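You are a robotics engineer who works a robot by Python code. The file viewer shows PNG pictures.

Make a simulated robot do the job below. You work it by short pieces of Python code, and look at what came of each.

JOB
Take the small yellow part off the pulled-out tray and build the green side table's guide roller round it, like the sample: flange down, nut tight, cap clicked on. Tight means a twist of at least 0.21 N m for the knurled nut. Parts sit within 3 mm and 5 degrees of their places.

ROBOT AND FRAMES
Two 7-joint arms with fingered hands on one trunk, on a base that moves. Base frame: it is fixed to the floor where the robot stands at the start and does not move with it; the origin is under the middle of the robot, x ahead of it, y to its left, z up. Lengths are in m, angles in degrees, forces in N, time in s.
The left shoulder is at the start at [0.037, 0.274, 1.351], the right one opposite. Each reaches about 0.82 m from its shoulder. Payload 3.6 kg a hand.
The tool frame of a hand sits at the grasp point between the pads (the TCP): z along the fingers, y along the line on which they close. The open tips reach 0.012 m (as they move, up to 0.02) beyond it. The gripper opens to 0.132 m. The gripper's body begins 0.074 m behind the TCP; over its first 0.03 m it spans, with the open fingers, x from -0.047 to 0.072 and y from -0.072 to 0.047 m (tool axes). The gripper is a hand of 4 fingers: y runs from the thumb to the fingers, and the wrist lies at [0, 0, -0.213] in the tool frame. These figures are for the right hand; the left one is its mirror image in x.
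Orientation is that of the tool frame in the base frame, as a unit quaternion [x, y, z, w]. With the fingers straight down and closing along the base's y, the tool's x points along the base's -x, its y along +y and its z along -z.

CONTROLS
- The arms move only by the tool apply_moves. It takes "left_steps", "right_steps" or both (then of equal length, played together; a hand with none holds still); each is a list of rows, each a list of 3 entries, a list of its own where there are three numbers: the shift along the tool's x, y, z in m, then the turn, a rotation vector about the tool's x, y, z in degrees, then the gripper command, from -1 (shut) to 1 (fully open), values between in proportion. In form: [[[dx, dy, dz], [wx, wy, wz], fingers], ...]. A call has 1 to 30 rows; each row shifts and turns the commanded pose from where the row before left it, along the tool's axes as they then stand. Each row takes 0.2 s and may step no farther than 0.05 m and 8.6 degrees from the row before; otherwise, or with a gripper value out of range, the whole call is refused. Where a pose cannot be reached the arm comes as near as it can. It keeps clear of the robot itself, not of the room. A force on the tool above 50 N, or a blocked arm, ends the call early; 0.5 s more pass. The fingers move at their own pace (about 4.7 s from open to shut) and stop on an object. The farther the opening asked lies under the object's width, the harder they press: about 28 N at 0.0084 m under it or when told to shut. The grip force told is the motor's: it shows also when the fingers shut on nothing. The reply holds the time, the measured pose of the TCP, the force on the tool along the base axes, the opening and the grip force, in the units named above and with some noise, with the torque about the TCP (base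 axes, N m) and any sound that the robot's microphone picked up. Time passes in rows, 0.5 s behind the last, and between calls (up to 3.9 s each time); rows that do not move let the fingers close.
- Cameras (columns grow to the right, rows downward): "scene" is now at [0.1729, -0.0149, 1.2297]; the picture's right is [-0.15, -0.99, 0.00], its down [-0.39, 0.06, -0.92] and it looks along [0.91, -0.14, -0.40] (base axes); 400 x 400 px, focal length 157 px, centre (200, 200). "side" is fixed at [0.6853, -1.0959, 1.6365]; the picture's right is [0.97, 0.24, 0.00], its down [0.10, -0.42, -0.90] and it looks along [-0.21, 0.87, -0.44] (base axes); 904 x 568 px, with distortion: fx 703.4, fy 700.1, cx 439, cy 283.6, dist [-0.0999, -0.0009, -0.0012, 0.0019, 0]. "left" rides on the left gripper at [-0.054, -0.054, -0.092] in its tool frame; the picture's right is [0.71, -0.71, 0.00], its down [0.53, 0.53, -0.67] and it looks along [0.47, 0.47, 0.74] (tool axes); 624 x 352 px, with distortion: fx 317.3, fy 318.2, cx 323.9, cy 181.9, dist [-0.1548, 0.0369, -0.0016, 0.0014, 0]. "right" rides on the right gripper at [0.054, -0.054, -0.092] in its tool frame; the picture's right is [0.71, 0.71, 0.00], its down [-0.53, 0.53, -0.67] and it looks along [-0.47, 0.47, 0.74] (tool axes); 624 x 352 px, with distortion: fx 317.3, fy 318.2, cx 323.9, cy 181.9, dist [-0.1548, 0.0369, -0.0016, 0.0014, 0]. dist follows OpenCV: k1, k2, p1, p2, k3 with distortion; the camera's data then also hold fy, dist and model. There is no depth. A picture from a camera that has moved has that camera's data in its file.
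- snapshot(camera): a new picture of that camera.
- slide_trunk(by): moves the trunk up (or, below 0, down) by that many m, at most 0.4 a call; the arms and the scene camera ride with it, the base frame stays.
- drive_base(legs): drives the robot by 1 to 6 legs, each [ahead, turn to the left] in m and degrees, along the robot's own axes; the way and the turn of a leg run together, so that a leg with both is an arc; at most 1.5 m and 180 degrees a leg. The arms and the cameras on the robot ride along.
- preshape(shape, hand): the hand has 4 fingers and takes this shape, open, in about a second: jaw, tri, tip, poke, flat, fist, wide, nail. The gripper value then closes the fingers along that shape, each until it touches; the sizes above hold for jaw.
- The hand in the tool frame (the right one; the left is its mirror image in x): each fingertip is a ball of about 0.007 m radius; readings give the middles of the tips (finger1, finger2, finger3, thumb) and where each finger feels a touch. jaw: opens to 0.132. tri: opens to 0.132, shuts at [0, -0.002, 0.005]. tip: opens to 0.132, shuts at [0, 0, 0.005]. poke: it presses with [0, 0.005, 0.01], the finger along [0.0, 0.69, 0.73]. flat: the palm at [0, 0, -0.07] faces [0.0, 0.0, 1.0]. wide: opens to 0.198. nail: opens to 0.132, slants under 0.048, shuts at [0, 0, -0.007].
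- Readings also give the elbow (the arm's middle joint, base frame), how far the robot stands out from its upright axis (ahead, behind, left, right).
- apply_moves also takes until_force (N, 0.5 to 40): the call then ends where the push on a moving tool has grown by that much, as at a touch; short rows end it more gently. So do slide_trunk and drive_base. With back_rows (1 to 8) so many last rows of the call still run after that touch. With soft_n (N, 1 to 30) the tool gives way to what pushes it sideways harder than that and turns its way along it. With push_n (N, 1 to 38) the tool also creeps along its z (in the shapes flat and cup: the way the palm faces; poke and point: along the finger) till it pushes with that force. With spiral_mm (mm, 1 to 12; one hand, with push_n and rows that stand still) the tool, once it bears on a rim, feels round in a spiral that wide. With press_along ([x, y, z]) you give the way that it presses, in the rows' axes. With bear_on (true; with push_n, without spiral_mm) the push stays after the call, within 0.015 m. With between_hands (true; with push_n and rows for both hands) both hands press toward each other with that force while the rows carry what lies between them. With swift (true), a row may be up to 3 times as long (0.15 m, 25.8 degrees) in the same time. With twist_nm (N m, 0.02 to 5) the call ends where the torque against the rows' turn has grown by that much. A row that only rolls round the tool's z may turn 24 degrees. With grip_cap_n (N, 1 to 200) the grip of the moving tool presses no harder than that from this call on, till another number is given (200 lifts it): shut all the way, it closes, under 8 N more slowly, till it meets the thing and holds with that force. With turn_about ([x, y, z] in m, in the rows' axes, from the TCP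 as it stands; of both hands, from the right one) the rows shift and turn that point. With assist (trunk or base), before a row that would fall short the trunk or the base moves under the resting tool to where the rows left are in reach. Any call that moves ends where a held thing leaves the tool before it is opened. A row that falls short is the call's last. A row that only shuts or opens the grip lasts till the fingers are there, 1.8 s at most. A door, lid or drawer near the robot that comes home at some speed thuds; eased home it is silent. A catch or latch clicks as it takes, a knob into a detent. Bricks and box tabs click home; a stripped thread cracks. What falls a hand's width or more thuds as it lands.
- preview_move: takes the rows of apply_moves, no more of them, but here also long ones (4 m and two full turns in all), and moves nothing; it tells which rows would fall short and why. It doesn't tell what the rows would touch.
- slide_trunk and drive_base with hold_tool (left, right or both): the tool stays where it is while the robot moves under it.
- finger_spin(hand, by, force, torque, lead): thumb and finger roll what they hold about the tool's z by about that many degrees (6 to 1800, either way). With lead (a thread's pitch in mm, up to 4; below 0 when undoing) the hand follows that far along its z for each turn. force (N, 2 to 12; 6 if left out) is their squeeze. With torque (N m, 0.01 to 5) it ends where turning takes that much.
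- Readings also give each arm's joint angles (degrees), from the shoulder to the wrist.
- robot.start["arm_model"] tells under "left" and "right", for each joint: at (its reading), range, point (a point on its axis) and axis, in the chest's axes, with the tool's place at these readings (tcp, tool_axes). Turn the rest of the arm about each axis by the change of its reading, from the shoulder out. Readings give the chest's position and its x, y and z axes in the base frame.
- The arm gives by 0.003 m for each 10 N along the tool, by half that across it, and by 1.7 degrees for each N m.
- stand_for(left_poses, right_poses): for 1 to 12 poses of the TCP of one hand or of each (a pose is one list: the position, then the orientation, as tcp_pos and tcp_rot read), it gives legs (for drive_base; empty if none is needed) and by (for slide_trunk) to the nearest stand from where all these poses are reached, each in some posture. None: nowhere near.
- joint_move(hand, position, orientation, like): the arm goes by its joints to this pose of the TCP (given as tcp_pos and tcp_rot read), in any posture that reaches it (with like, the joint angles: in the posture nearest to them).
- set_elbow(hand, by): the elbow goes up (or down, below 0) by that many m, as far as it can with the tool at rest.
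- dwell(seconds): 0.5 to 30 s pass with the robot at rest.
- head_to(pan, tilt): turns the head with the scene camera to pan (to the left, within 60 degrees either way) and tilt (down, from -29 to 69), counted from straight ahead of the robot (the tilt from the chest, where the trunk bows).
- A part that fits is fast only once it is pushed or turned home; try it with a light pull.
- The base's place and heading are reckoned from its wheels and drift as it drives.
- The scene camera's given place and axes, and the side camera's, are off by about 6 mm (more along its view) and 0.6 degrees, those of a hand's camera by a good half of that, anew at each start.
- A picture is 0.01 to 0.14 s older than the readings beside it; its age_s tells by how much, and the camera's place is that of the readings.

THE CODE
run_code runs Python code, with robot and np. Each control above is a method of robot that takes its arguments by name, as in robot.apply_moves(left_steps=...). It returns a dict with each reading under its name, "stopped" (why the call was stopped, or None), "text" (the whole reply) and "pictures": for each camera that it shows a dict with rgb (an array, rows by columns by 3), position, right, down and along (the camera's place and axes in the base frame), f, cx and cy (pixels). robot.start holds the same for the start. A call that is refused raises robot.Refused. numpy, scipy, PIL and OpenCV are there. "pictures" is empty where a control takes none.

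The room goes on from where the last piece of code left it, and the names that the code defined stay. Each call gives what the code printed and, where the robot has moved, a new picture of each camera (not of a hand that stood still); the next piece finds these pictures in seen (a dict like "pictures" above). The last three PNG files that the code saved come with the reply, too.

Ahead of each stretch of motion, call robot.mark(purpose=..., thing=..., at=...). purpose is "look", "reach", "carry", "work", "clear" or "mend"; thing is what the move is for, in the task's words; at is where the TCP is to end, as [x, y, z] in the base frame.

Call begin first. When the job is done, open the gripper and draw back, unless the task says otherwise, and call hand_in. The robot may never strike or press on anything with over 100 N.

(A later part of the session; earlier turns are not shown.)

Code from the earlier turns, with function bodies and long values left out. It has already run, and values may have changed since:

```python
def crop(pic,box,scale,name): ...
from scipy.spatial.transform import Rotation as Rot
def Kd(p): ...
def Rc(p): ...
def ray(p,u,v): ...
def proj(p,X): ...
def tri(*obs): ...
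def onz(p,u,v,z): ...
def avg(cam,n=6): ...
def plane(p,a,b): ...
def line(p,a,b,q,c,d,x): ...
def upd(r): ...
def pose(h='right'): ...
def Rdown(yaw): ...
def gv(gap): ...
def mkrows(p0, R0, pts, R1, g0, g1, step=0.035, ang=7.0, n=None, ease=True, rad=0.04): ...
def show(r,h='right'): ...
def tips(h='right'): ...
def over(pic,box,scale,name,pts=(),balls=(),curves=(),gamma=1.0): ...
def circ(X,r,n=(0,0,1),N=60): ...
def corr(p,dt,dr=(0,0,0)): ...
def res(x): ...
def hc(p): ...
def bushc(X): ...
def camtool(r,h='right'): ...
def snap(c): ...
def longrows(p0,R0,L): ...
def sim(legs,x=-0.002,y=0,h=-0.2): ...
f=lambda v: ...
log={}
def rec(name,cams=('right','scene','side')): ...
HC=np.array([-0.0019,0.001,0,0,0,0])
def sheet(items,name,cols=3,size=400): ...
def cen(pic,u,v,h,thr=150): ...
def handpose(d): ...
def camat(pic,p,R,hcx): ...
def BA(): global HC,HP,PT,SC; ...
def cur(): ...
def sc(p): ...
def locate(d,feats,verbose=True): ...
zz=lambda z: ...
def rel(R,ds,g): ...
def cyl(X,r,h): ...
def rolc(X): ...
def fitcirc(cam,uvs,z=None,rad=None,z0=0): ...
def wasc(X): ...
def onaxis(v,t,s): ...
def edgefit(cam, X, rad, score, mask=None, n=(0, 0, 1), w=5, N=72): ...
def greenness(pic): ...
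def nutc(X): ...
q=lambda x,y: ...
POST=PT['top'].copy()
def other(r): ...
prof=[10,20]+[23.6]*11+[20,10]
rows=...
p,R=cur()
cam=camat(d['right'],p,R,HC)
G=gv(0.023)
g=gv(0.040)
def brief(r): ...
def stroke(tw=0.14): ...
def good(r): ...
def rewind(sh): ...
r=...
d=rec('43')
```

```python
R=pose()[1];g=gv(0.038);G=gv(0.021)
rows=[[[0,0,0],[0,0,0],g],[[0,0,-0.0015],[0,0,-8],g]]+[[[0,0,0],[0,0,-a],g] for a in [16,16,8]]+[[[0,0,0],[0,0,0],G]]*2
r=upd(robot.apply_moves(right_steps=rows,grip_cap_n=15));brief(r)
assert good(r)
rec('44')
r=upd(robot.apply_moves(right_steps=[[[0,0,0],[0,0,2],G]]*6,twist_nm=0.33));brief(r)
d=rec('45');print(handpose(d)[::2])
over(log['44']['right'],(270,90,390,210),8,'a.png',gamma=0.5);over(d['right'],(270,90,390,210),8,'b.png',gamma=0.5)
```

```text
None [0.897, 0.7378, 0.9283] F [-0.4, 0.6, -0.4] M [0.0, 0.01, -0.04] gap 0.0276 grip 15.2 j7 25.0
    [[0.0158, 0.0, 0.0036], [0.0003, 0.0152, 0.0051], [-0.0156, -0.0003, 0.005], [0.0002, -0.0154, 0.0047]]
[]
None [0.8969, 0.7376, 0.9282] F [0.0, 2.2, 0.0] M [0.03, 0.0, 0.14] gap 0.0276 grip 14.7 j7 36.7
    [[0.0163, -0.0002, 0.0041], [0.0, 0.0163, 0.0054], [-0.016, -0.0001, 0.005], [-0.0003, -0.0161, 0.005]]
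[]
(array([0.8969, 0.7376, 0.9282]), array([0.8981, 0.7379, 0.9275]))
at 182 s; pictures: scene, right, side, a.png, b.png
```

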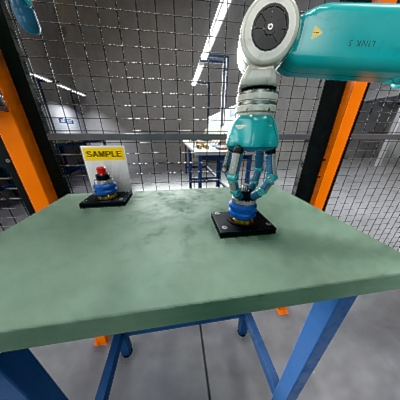

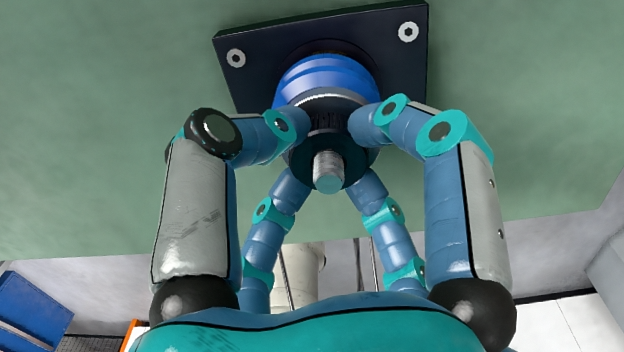

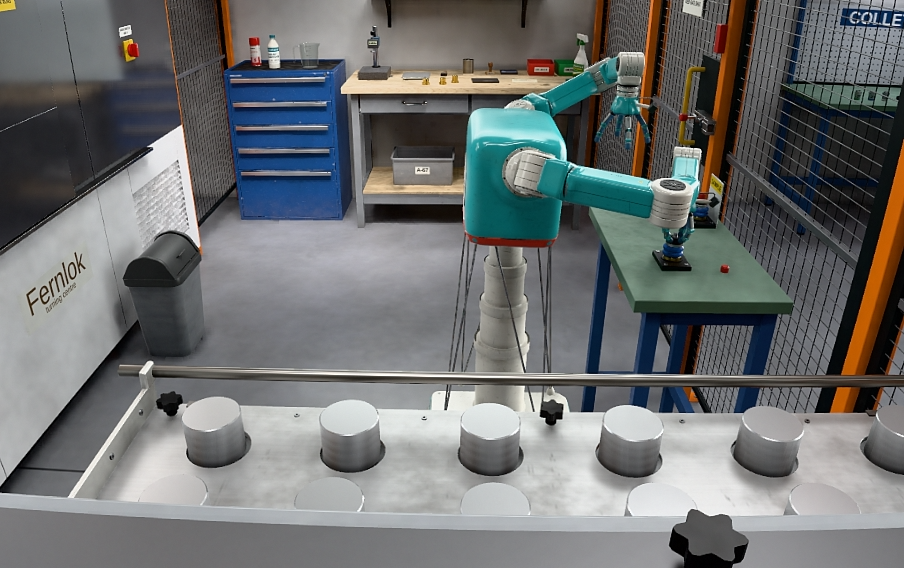

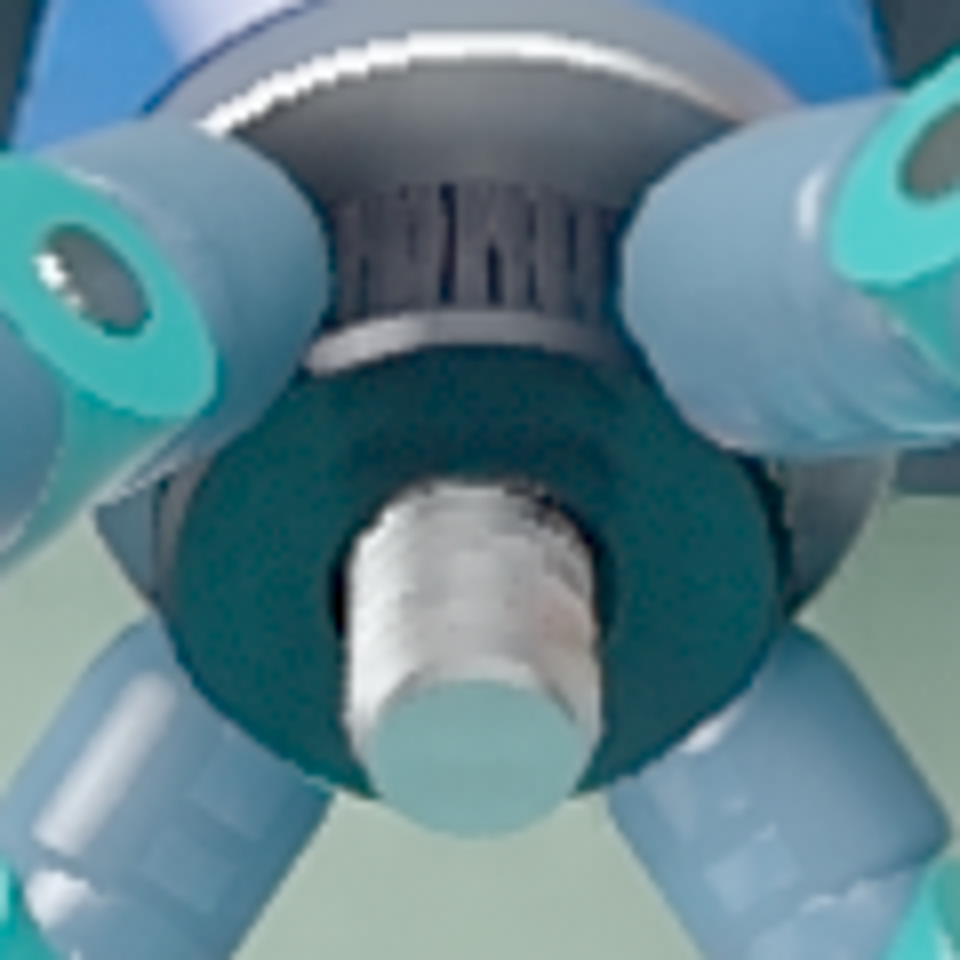

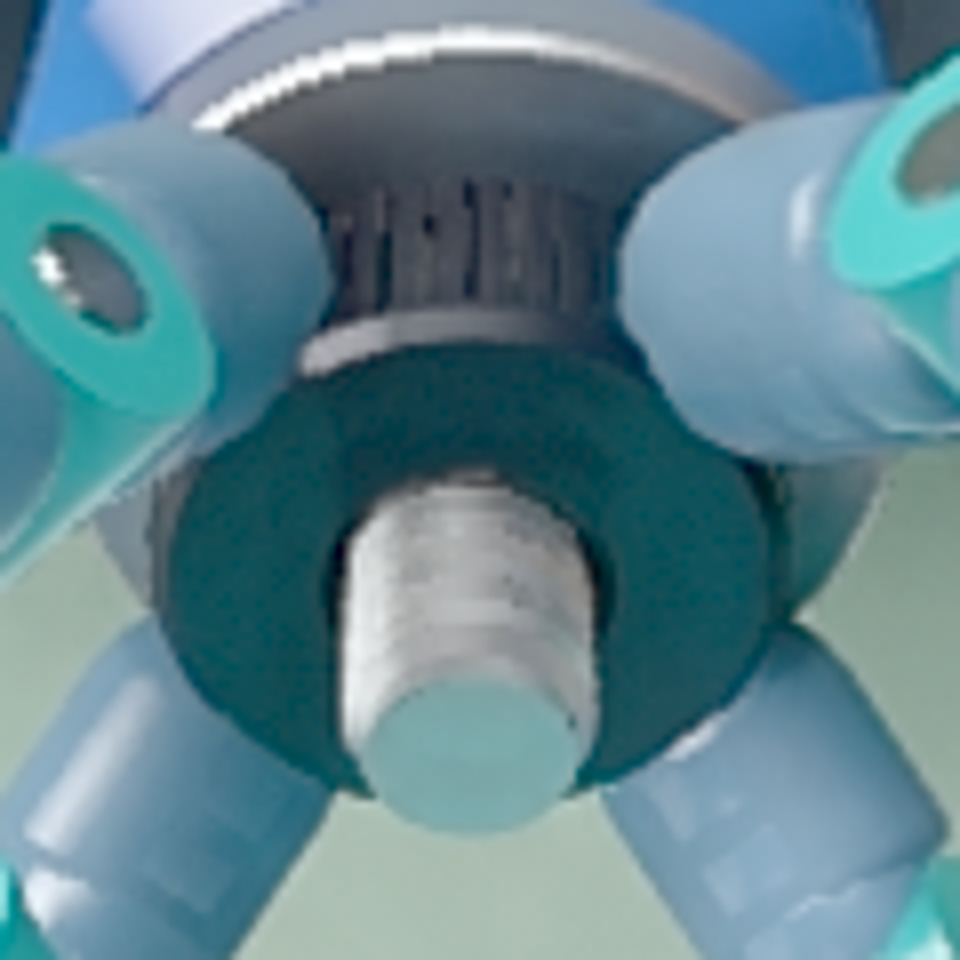

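```python
for i in range(3):
    r=upd(robot.apply_moves(right_steps=[[[0,0,0],[0,0,2],G]]*6,twist_nm=0.25));brief(r)
    if not good(r) or r['right_moment'][2]>0.27: break
d=rec('46')
over(d['right'],(270,90,390,210),8,'b.png',gamma=0.5)
```

```text
None [0.8968, 0.7378, 0.928] F [0.5, 0.4, 0.5] M [-0.02, 0.01, 0.24] gap 0.0276 grip 15.4 j7 48.8
    [[0.0158, -0.0005, 0.0038], [0.0, 0.0162, 0.0056], [-0.0146, -0.0006, 0.005], [-0.0007, -0.016, 0.0046]]
[]
None [0.8969, 0.7375, 0.9283] F [1.3, 2.2, -0.3] M [0.02, 0.01, 0.37] gap 0.0275 grip 15.1 j7 60.5
    [[0.0161, 0.0001, 0.0034], [0.0002, 0.016, 0.0043], [-0.0157, 0.0, 0.0051], [0.0003, -0.0161, 0.0047]]
[]
at 185 s; pictures: scene, right, side, b.png
```

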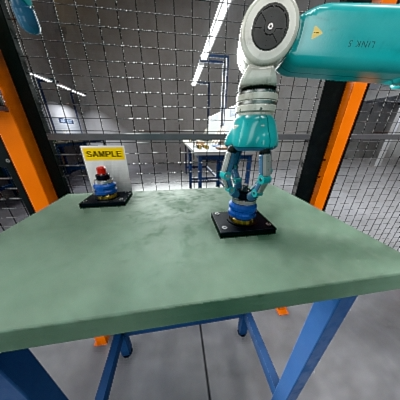

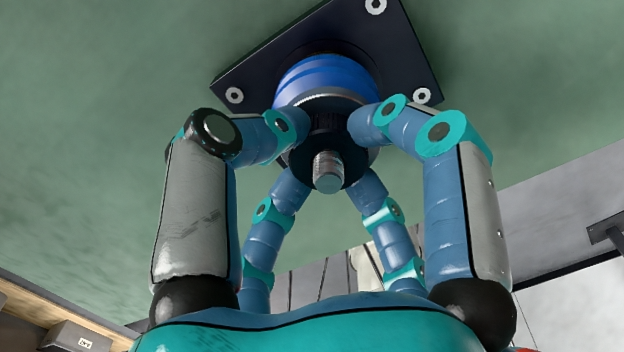

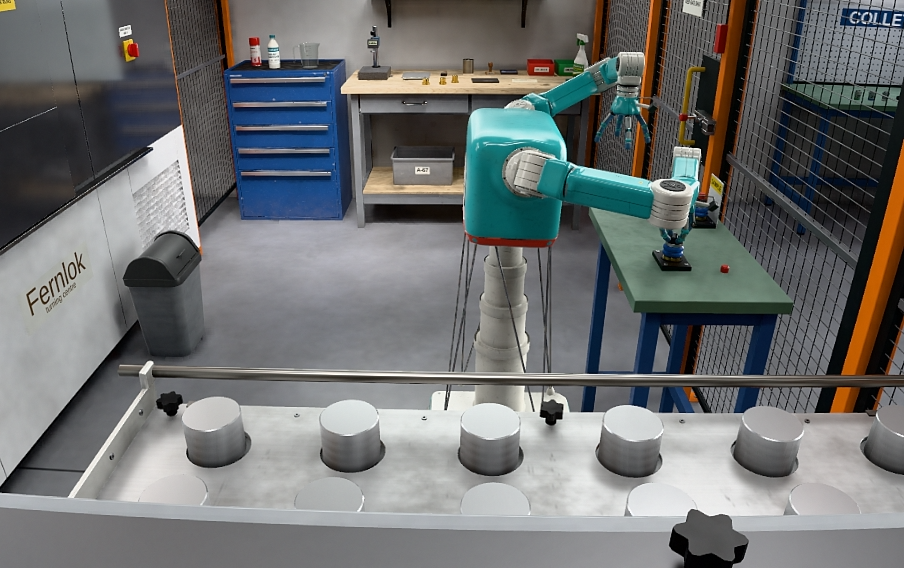

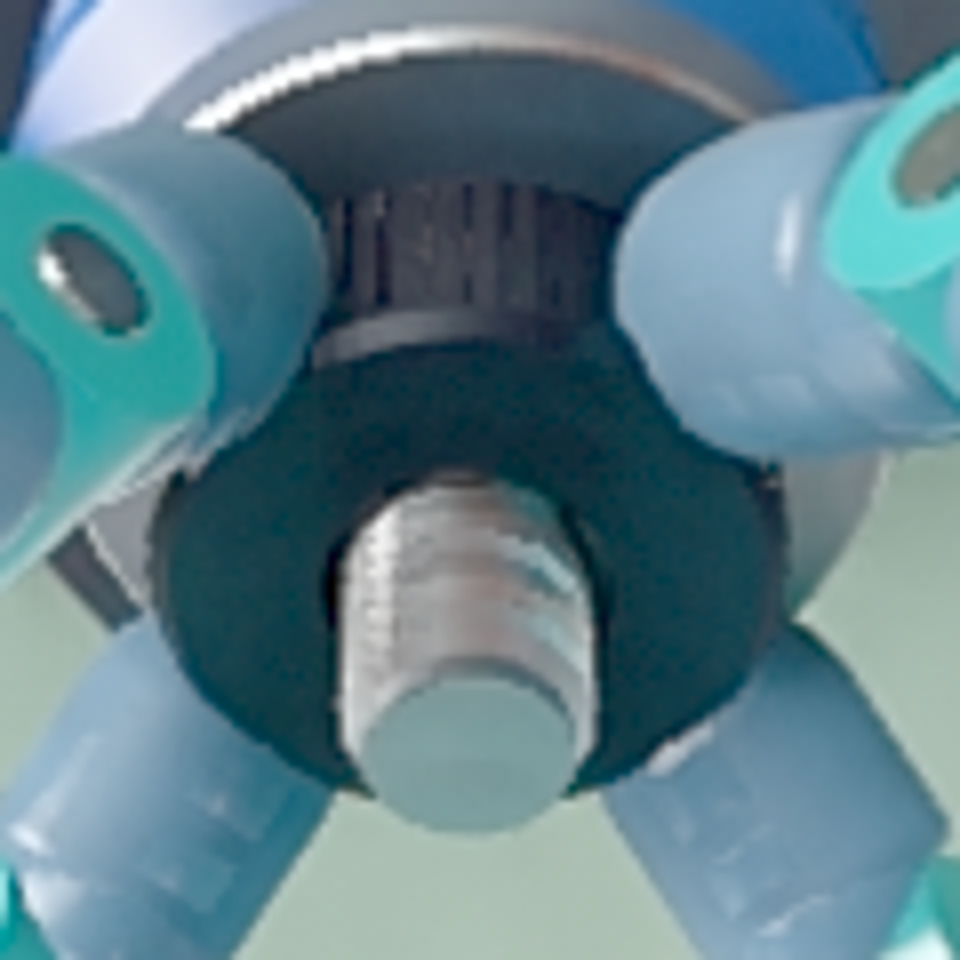

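```python
p,R=cur();YAW=114.0
print(np.degrees((Rdown(YAW).inv()*R).as_rotvec()))
CAP=PT['cap'].copy();g=gv(0.040)
robot.mark(purpose='clear',thing='knurled nut',at=[p[0],p[1],0.96])
rows=[[[0,0,0],[0,0,0],g]]+mkrows(p,R,[[p[0],p[1],0.962]],Rdown(YAW),g,g,step=0.014)
r=upd(robot.apply_moves(right_steps=rows)); brief(r)
assert r['stopped'] is None and r['right_tcp_pos'][2]>0.957
d47=rec('47')
p,R=cur()
robot.mark(purpose='reach',thing='red cap',at=[CAP[0],CAP[1],0.8645])
rows=mkrows(p,R,[[CAP[0],CAP[1],0.962],[CAP[0],CAP[1],0.887]],Rdown(YAW),gv(0.036),gv(0.036),step=0.026,rad=0.06)
pv=robot.preview_move(right_steps=rows)['text'];print(pv);assert pv.startswith('every row')
r=upd(robot.apply_moves(right_steps=rows)); brief(r)
d=rec('48');print(handpose(d)[::2])
p,R=cur();cam=camat(d['right'],p,R,HC)
def capc(X): return [circ(X,0.008)]+cyl(X-[0,0,0.0025],0.0105,0.0135)
over(cam,(260,70,400,190),8,'a.png',curves=capc(CAP),gamma=0.8); over(d['scene'],(70,150,290,245),5.5,'b.png',gamma=0.7);over(d47['right'],(240,20,420,190),6,'c.png',gamma=0.6)
```

```text
[ 0.163   0.0707 -0.673 ]
None [0.8995, 0.736, 0.9613] F [0.7, 0.2, -0.3] M [-0.02, -0.02, -0.03] gap 0.0388 grip 0.1 j7 61.5
    None
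[]
every row is in reach
right fingertips at the last pose, as now bent (base frame): [[1.046, 0.689, 0.882], [1.01, 0.703, 0.883], [1.025, 0.738, 0.882], [1.059, 0.725, 0.883]]
None [1.0371, 0.7137, 0.8876] F [0.0, -0.3, -0.1] M [0.02, -0.03, 0.0] gap 0.0369 grip 0.0 j7 31.9
    None
[]
(array([1.0371, 0.7137, 0.8876]), array([1.0359, 0.7141, 0.8883]))
at 190 s; pictures: scene, right, side, a.png, b.png, c.png
```

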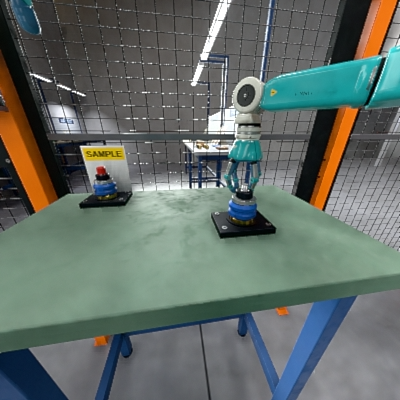

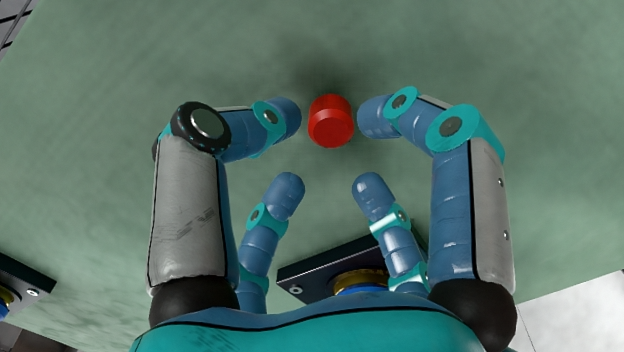

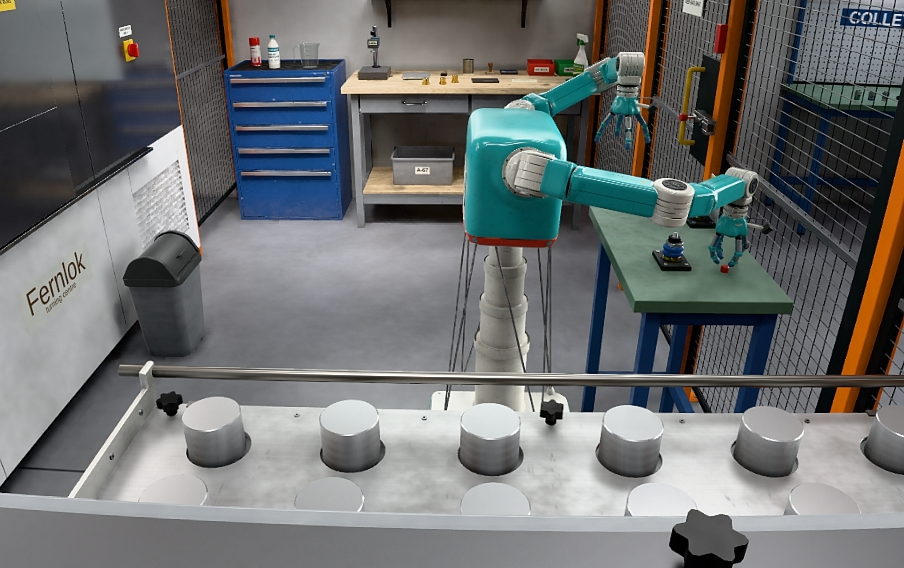

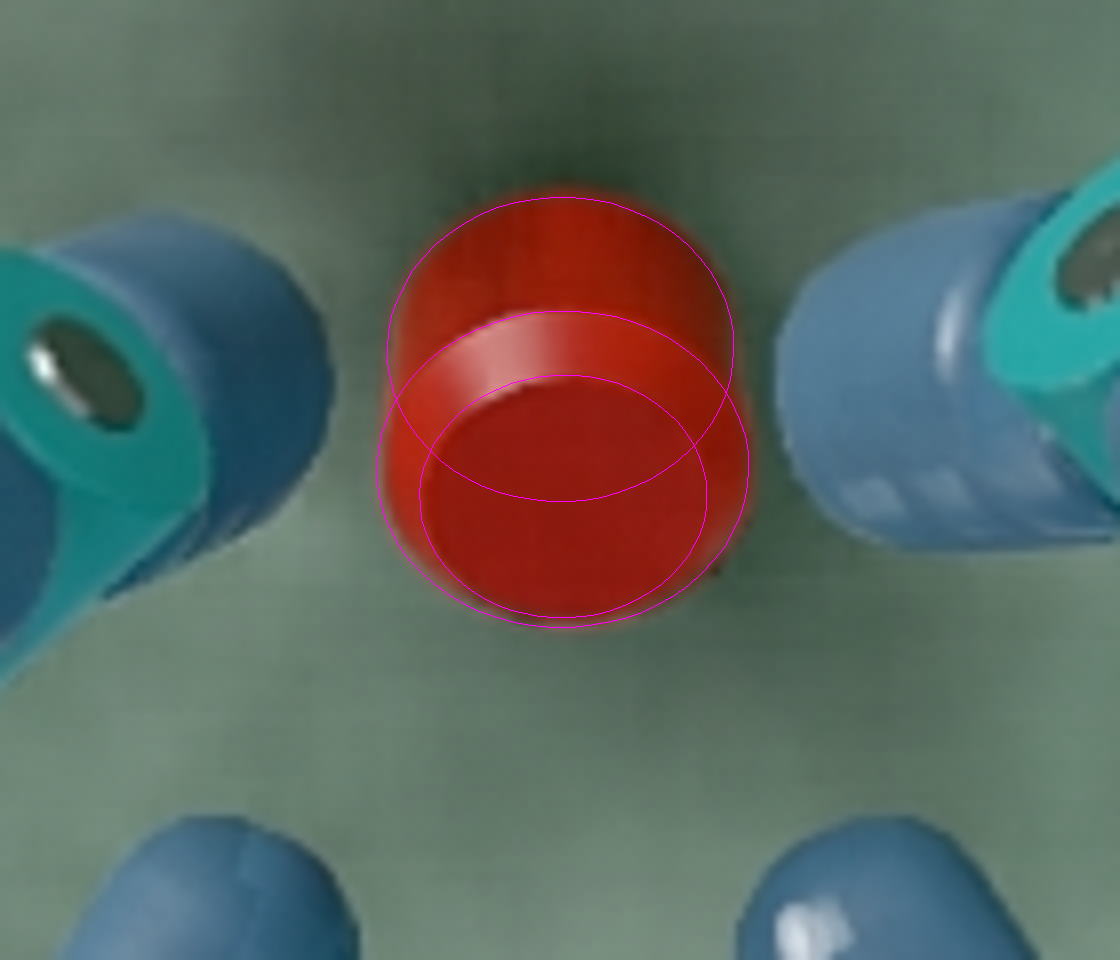

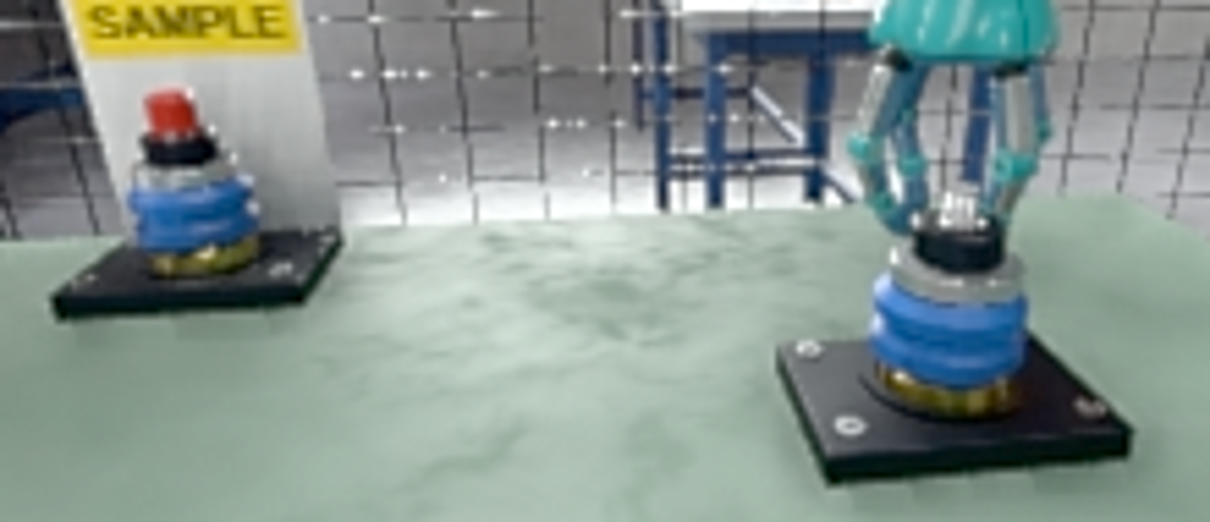

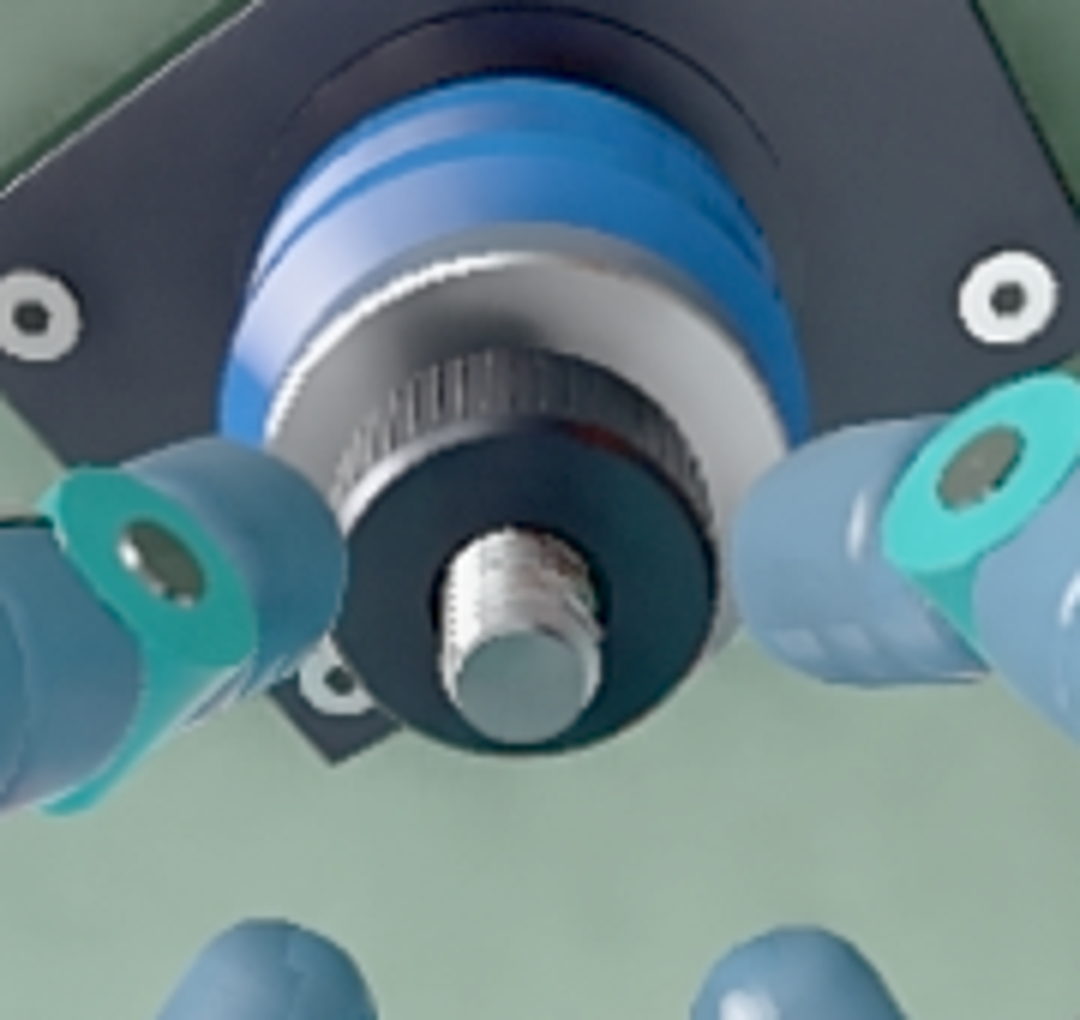

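```python
X=onz(cam,*(proj(cam,CAP)[0]+[0.7,0.2]),CAP[2]);print(X,R.inv().apply(X-p));assert np.linalg.norm(X-CAP)<0.002
g=gv(0.036)
rows=mkrows(p,R,[[X[0],X[1],0.874]],Rdown(YAW),g,g,n=4,ease=False)+rel(Rdown(YAW),[[0,0,-0.003],[0,0,-0.003],[0,0,-0.002],[0,0,-0.0012]],gv(0.032))
r=upd(robot.apply_moves(right_steps=rows,until_force=3)); brief(r)
assert r['right_tcp_pos'][2]<0.8675
G=gv(0.012)
r=upd(robot.apply_moves(right_steps=[[[0,0,0],[0,0,0],G]]*2,grip_cap_n=6)); show(r)
d=rec('49');print(handpose(d)[::2])
p,R=cur();cam=camat(d['right'],p,R,HC)
over(cam,(260,90,400,210),8,'a.png',gamma=0.8,curves=capc(X))
```

```text
[1.0365 0.7126 0.8662] [0.0011 0.0006 0.0217]
None [1.0349, 0.714, 0.8643] F [0.0, -0.1, 0.5] M [0.0, -0.01, 0.02] gap 0.0314 grip 0.0 j7 30.9
    None
[]
stopped None t 193.4
  right_tcp_pos [1.0349, 0.7139, 0.8646]
  right_tcp_rot [0.839, -0.544, -0.001, 0.0]
  right_wrist_force [0.2, 0.1, -0.3]
  right_mean force [-0.02, -0.14, 0.27]
  right_moment [0.01, -0.01, 0.01]
  right_finger_gap 0.0177
  right_grasp_force 6.0
  right_shape jaw
  right_fingertips [[0.014, -0.0002, 0.0052], [-0.0004, 0.0156, 0.0055], [-0.0164, -0.0003, 0.0046], [0.0004, -0.015, 0.0048]]
  right_touch [[0.0095, 0.0002, 0.0044], [0.0002, 0.0097, 0.0041], [-0.0112, 0.0007, 0.0047], [0.0005, -0.0102, 0.0058]]
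  right_joint angles [76.3, 36.5, -66.7, 65.4, -98.6, 87.8, 30.9]
  right_elbow [0.8474, 0.4935, 1.0922]
  right joints allow a turn about the tool's z of [140.0, -200.0]
  robot x, y, heading [0.4359, 0.7808, 12.0]
  chest position [0.4397, 0.7853, 1.1255]
(array([1.0349, 0.7139, 0.8646]), array([1.0349, 0.7132, 0.8653]))
at 193 s; pictures: scene, right, side, a.png
```

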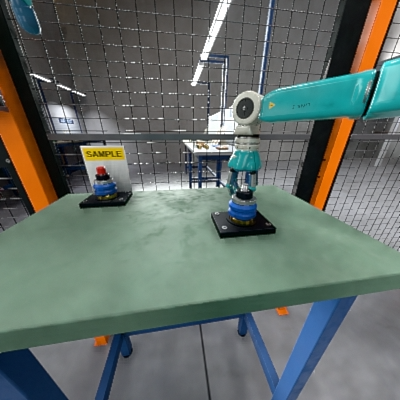

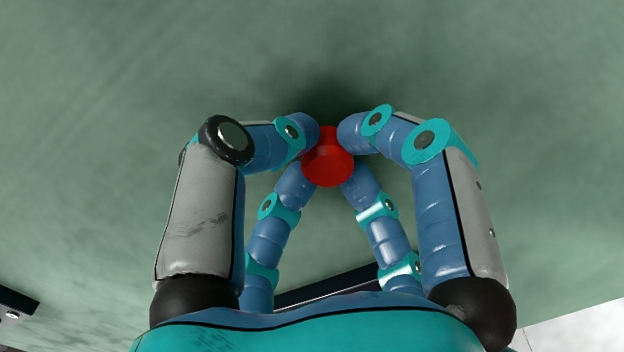

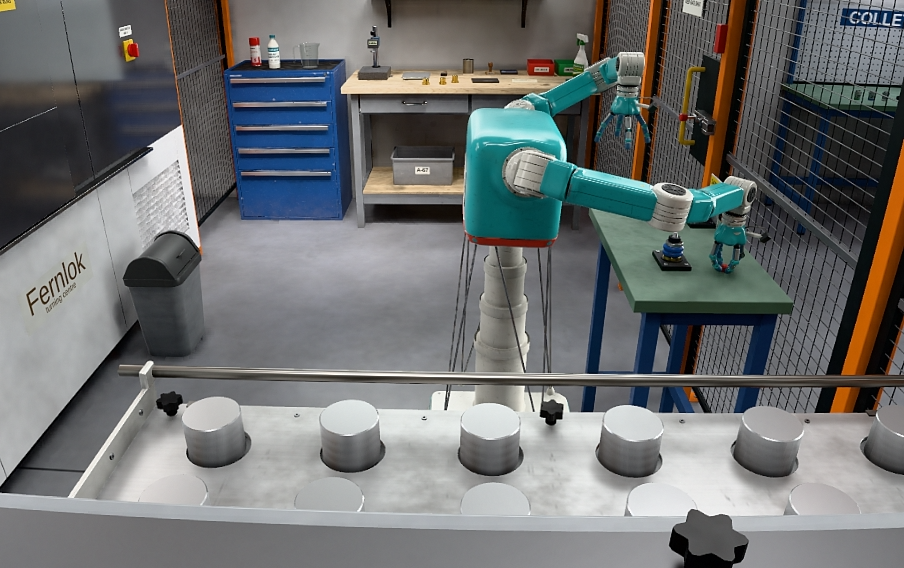

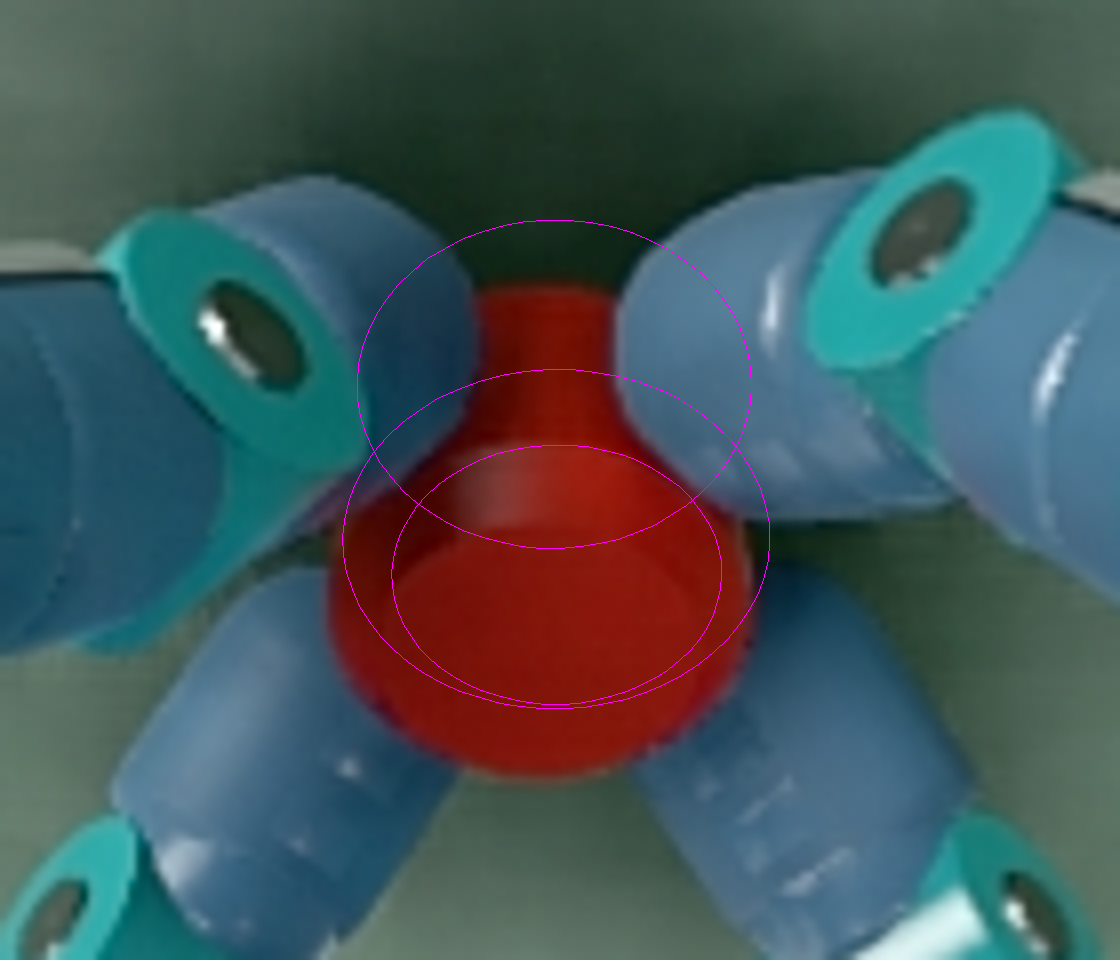

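```python
camT=camat(d['right'],np.zeros(3),Rot.identity(),HC)
w=onz(camT,260+541/8-.5,90+652/8-.5+0.8,-0.0013);print(w);assert np.abs(w[:2]).max()<0.004
T=POST-Rdown(YAW).apply([w[0],w[1],0]);print(T)
robot.mark(purpose='carry',thing='red cap',at=[T[0],T[1],0.943])
rows=mkrows(p,R,[[p[0],p[1],0.974],[T[0],T[1],0.974],[T[0],T[1],0.959]],Rdown(YAW),G,G,step=0.018,rad=0.055)
pv=robot.preview_move(right_steps=rows)['text'];print(pv);assert pv.startswith('every row')
r=upd(robot.apply_moves(right_steps=rows)); brief(r)
d=rec('50');print(handpose(d)[::2])
p,R=cur();cam=camat(d['right'],p,R,HC);print({n:proj(cam,PT[n])[0] for n in 'ABCD'})
over(cam,(220,0,440,220),5,'a.png',gamma=0.7); over(d['scene'],(215,150,275,215),16,'b.png',gamma=0.7)
over(cam,(280,110,380,200),10,'c.png',gamma=0.7,curves=capc(p+R.apply(w)))
```

```text
[-0.0025  0.0019 -0.0013]
[0.9004 0.7361 0.9393]
every row is in reach
right fingertips at the last pose, as now bent (base frame): [[0.906, 0.722, 0.953], [0.887, 0.729, 0.953], [0.894, 0.749, 0.953], [0.914, 0.741, 0.953]]
None [0.8996, 0.7342, 0.9572] F [0.1, 0.4, -0.2] M [0.01, 0.01, 0.01] gap 0.0177 grip 5.5 j7 60.5
    [[0.0091, -0.0004, 0.0038], [0.0001, 0.0096, 0.0039], [-0.0112, 0.0001, 0.0045], [-0.0002, -0.0105, 0.0047]]
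[]
(array([0.8996, 0.7342, 0.9572]), array([0.9005, 0.7341, 0.9578]))
{'A': array([405.7396,  76.5843]), 'B': array([362.8777,  -3.9603]), 'C': array([241.5983,  78.461 ]), 'D': array([293.4293, 139.107 ])}
at 197 s; pictures: scene, right, side, a.png, b.png, c.png
```

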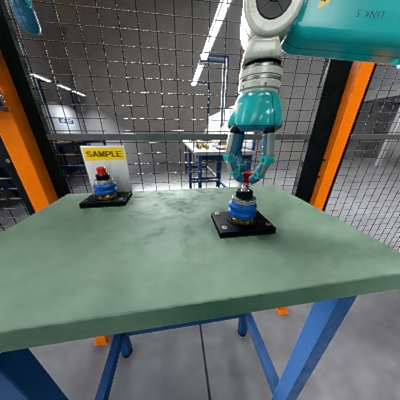

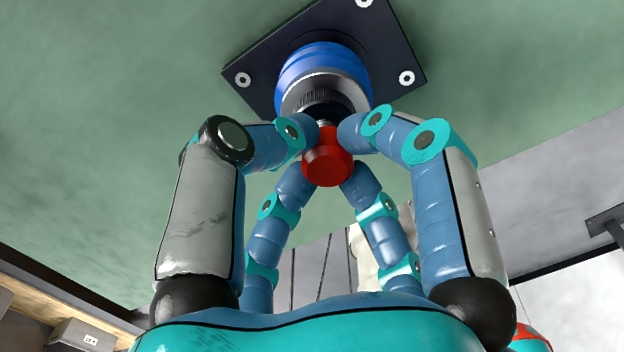

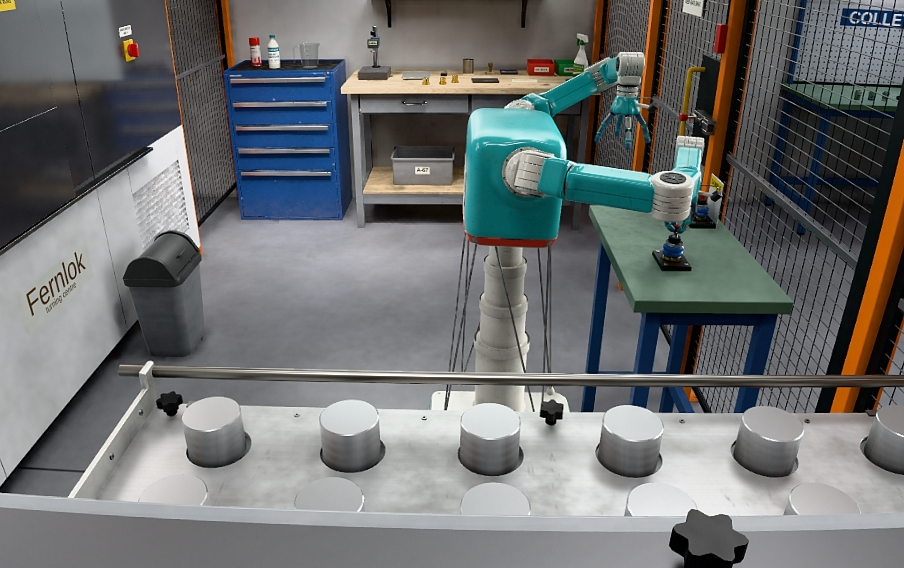

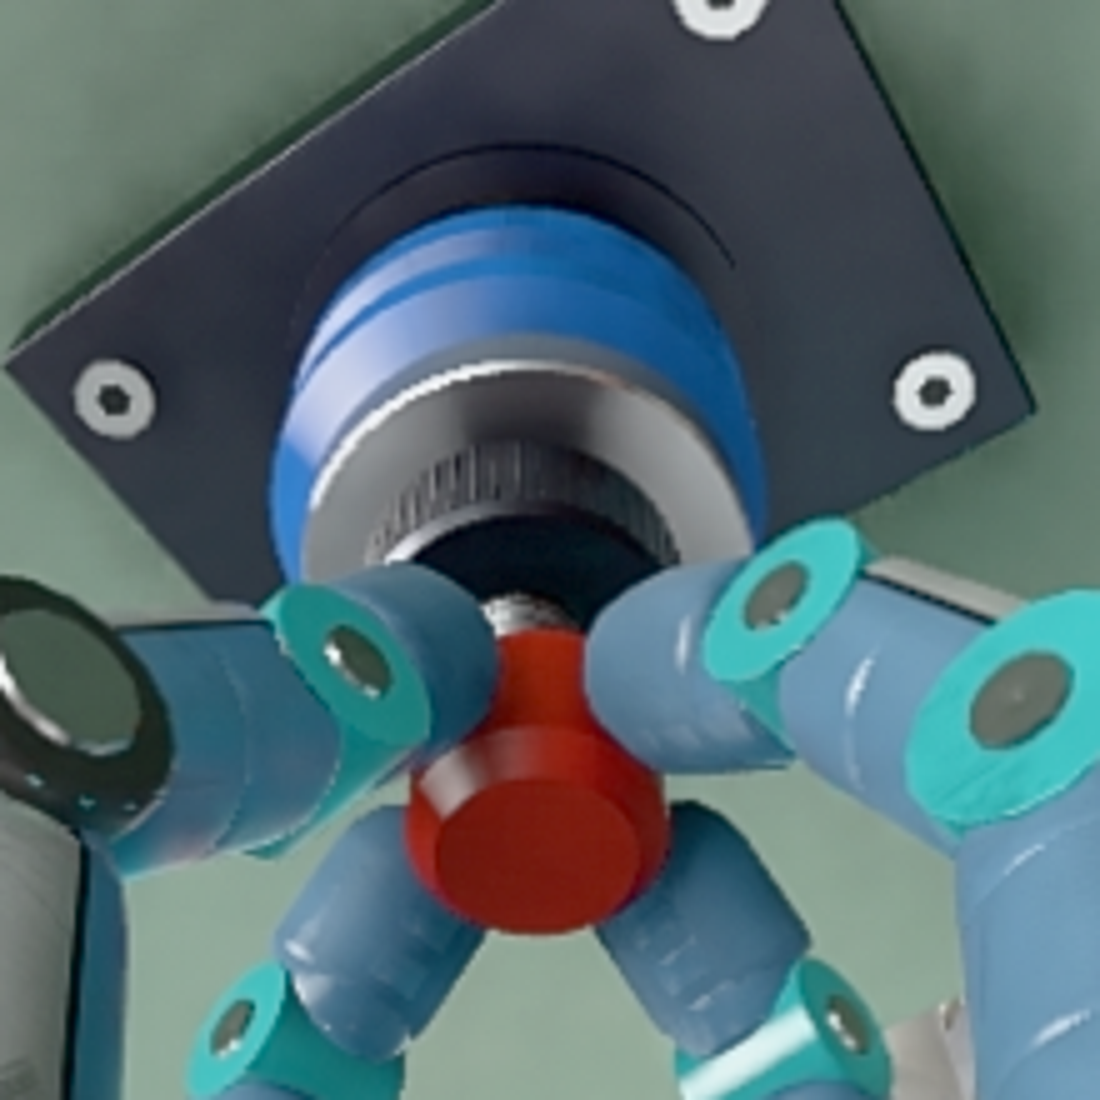

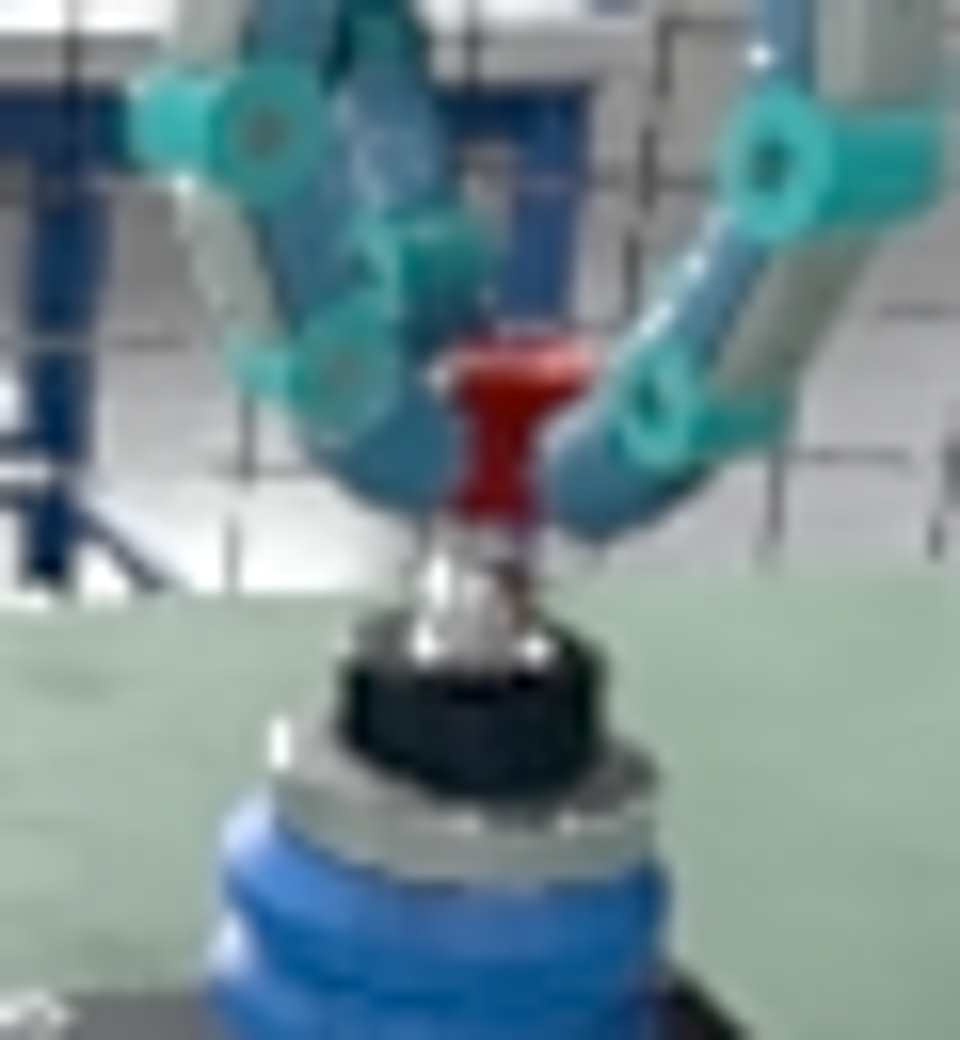

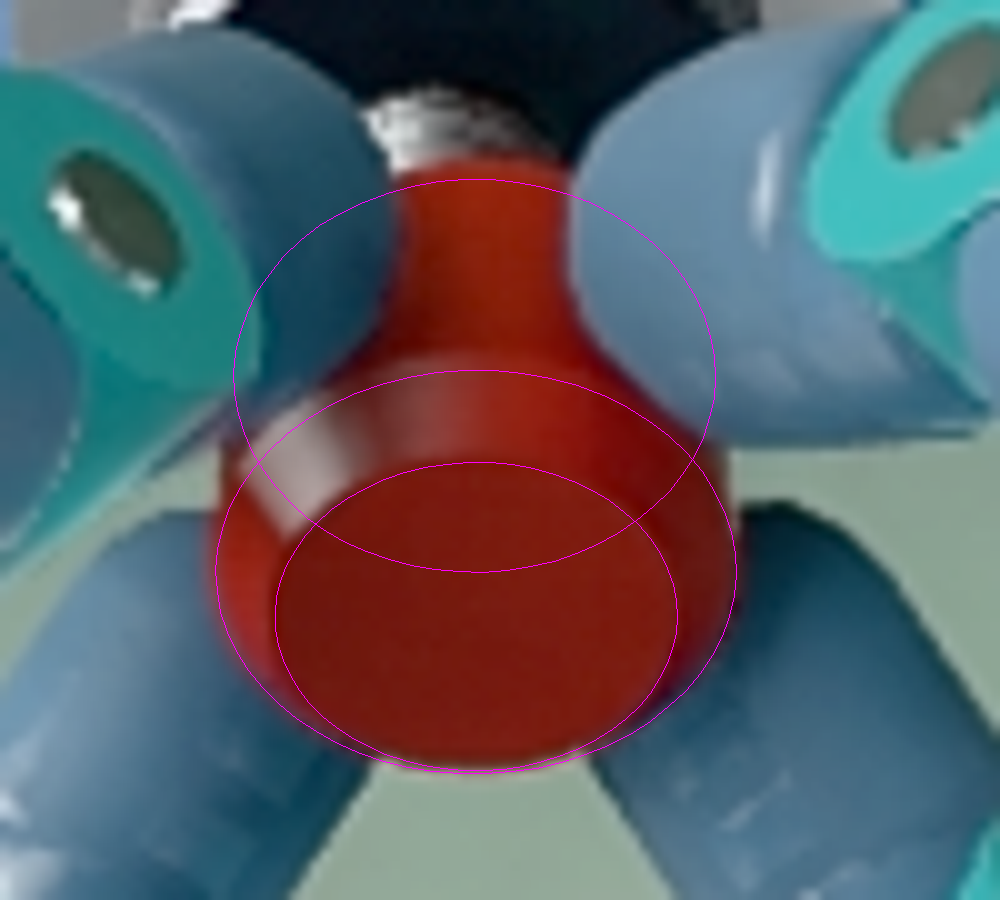

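```python
q=lambda x,y:(220+x/5-.5,y/5-.5)
p,R=locate(d,{'A':q(935,391),'C':q(114,400)});cam=camat(d['right'],p,R,HC)
camT=camat(d['right'],np.zeros(3),Rot.identity(),HC)
for z in (-0.0013,-0.0023,-0.0033): 
    w=onz(camT,327.1,171.3,z);print(w,POST-(p+R.apply(w)))
w=onz(camT,327.1,171.3,-0.003);Xc=p+R.apply(w)
cv=[circ(Xc,0.008)]+cyl(Xc-[0,0,0.0025],0.0106,0.0145)
over(cam,(280,110,380,200),10,'a.png',gamma=0.7,curves=cv)
over(sc(d['scene']),(225,160,265,205),22,'b.png',gamma=0.7,curves=cv+[circ(POST,0.005),circ(POST-[0,0,0.012],0.0158),circ(POST-[0,0,0.025],0.0158)])
```

```text
readings [0.9001 0.7342 0.9575] shift mm [ 0.62  0.21 -0.33] cost 1.23
[-0.0023  0.0017 -0.0013] [-0.0005  0.0018 -0.0192]
[-0.0017  0.0011 -0.0023] [-0.0013  0.0021 -0.0202]
[-0.0011  0.0005 -0.0033] [-0.0021  0.0024 -0.0212]
at 197 s; pictures: a.png, b.png
```

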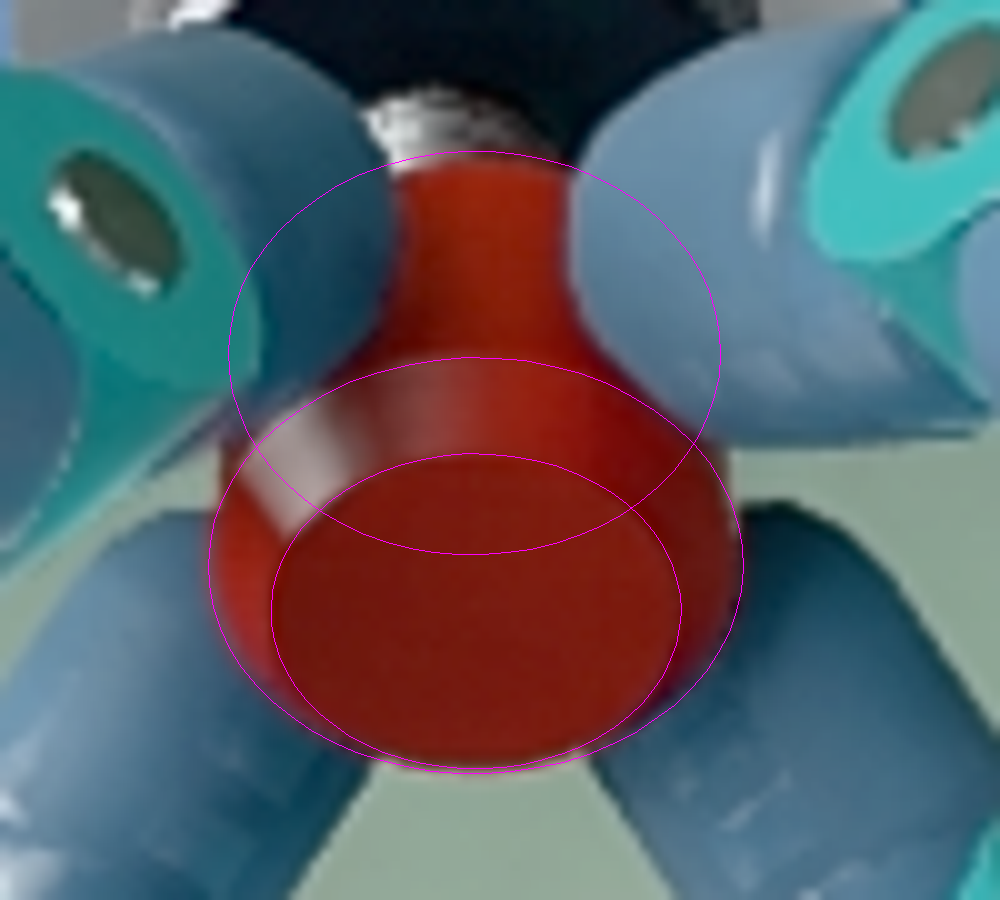

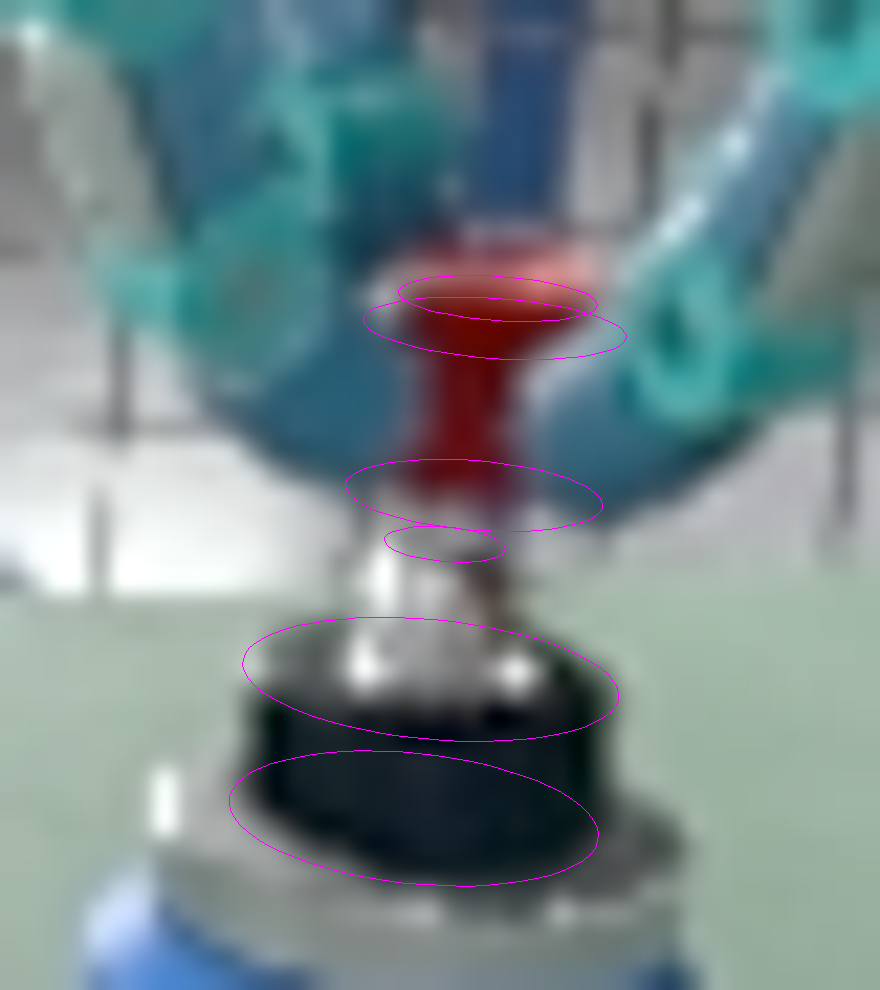

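```python
rows=mkrows(p,R,[p+[-0.0021,0.0024,-0.001]],Rdown(YAW),G,G,n=3,ease=False)+rel(Rdown(YAW),[[0,0,-0.001]]*7+[[0,0,-0.0015]]*8,G)
r=upd(robot.apply_moves(right_steps=rows,until_force=3)); brief(r)
d=rec('51');print(handpose(d)[::2])
over(d['right'],(220,0,440,220),5,'a.png',gamma=0.7); over(d['scene'],(215,150,275,215),16,'b.png',gamma=0.7)
```

```text
stopped in row 17 (right hand): the force on the tool changed by as much as was asked; the commanded pose now lies on the row's line, as far along as the tool got [0.8961, 0.7367, 0.9448] F [0.1, -0.9, 0.9] M [-0.01, -0.02, 0.0] gap 0.0177 grip 6.2 j7 60.9
    [[0.0087, -0.0004, 0.0045], [-0.0005, 0.0099, 0.0041], [-0.0111, -0.0003, 0.0037], [-0.0001, -0.0099, 0.0044]]
["stopped in row 17 (right hand): the force on the tool changed by as much as was asked; the commanded pose now lies on the row's line, as far along as the tool got"]
(array([0.8961, 0.7367, 0.9448]), array([0.8986, 0.736 , 0.9446]))
at 201 s; pictures: scene, right, side, a.png, b.png
```

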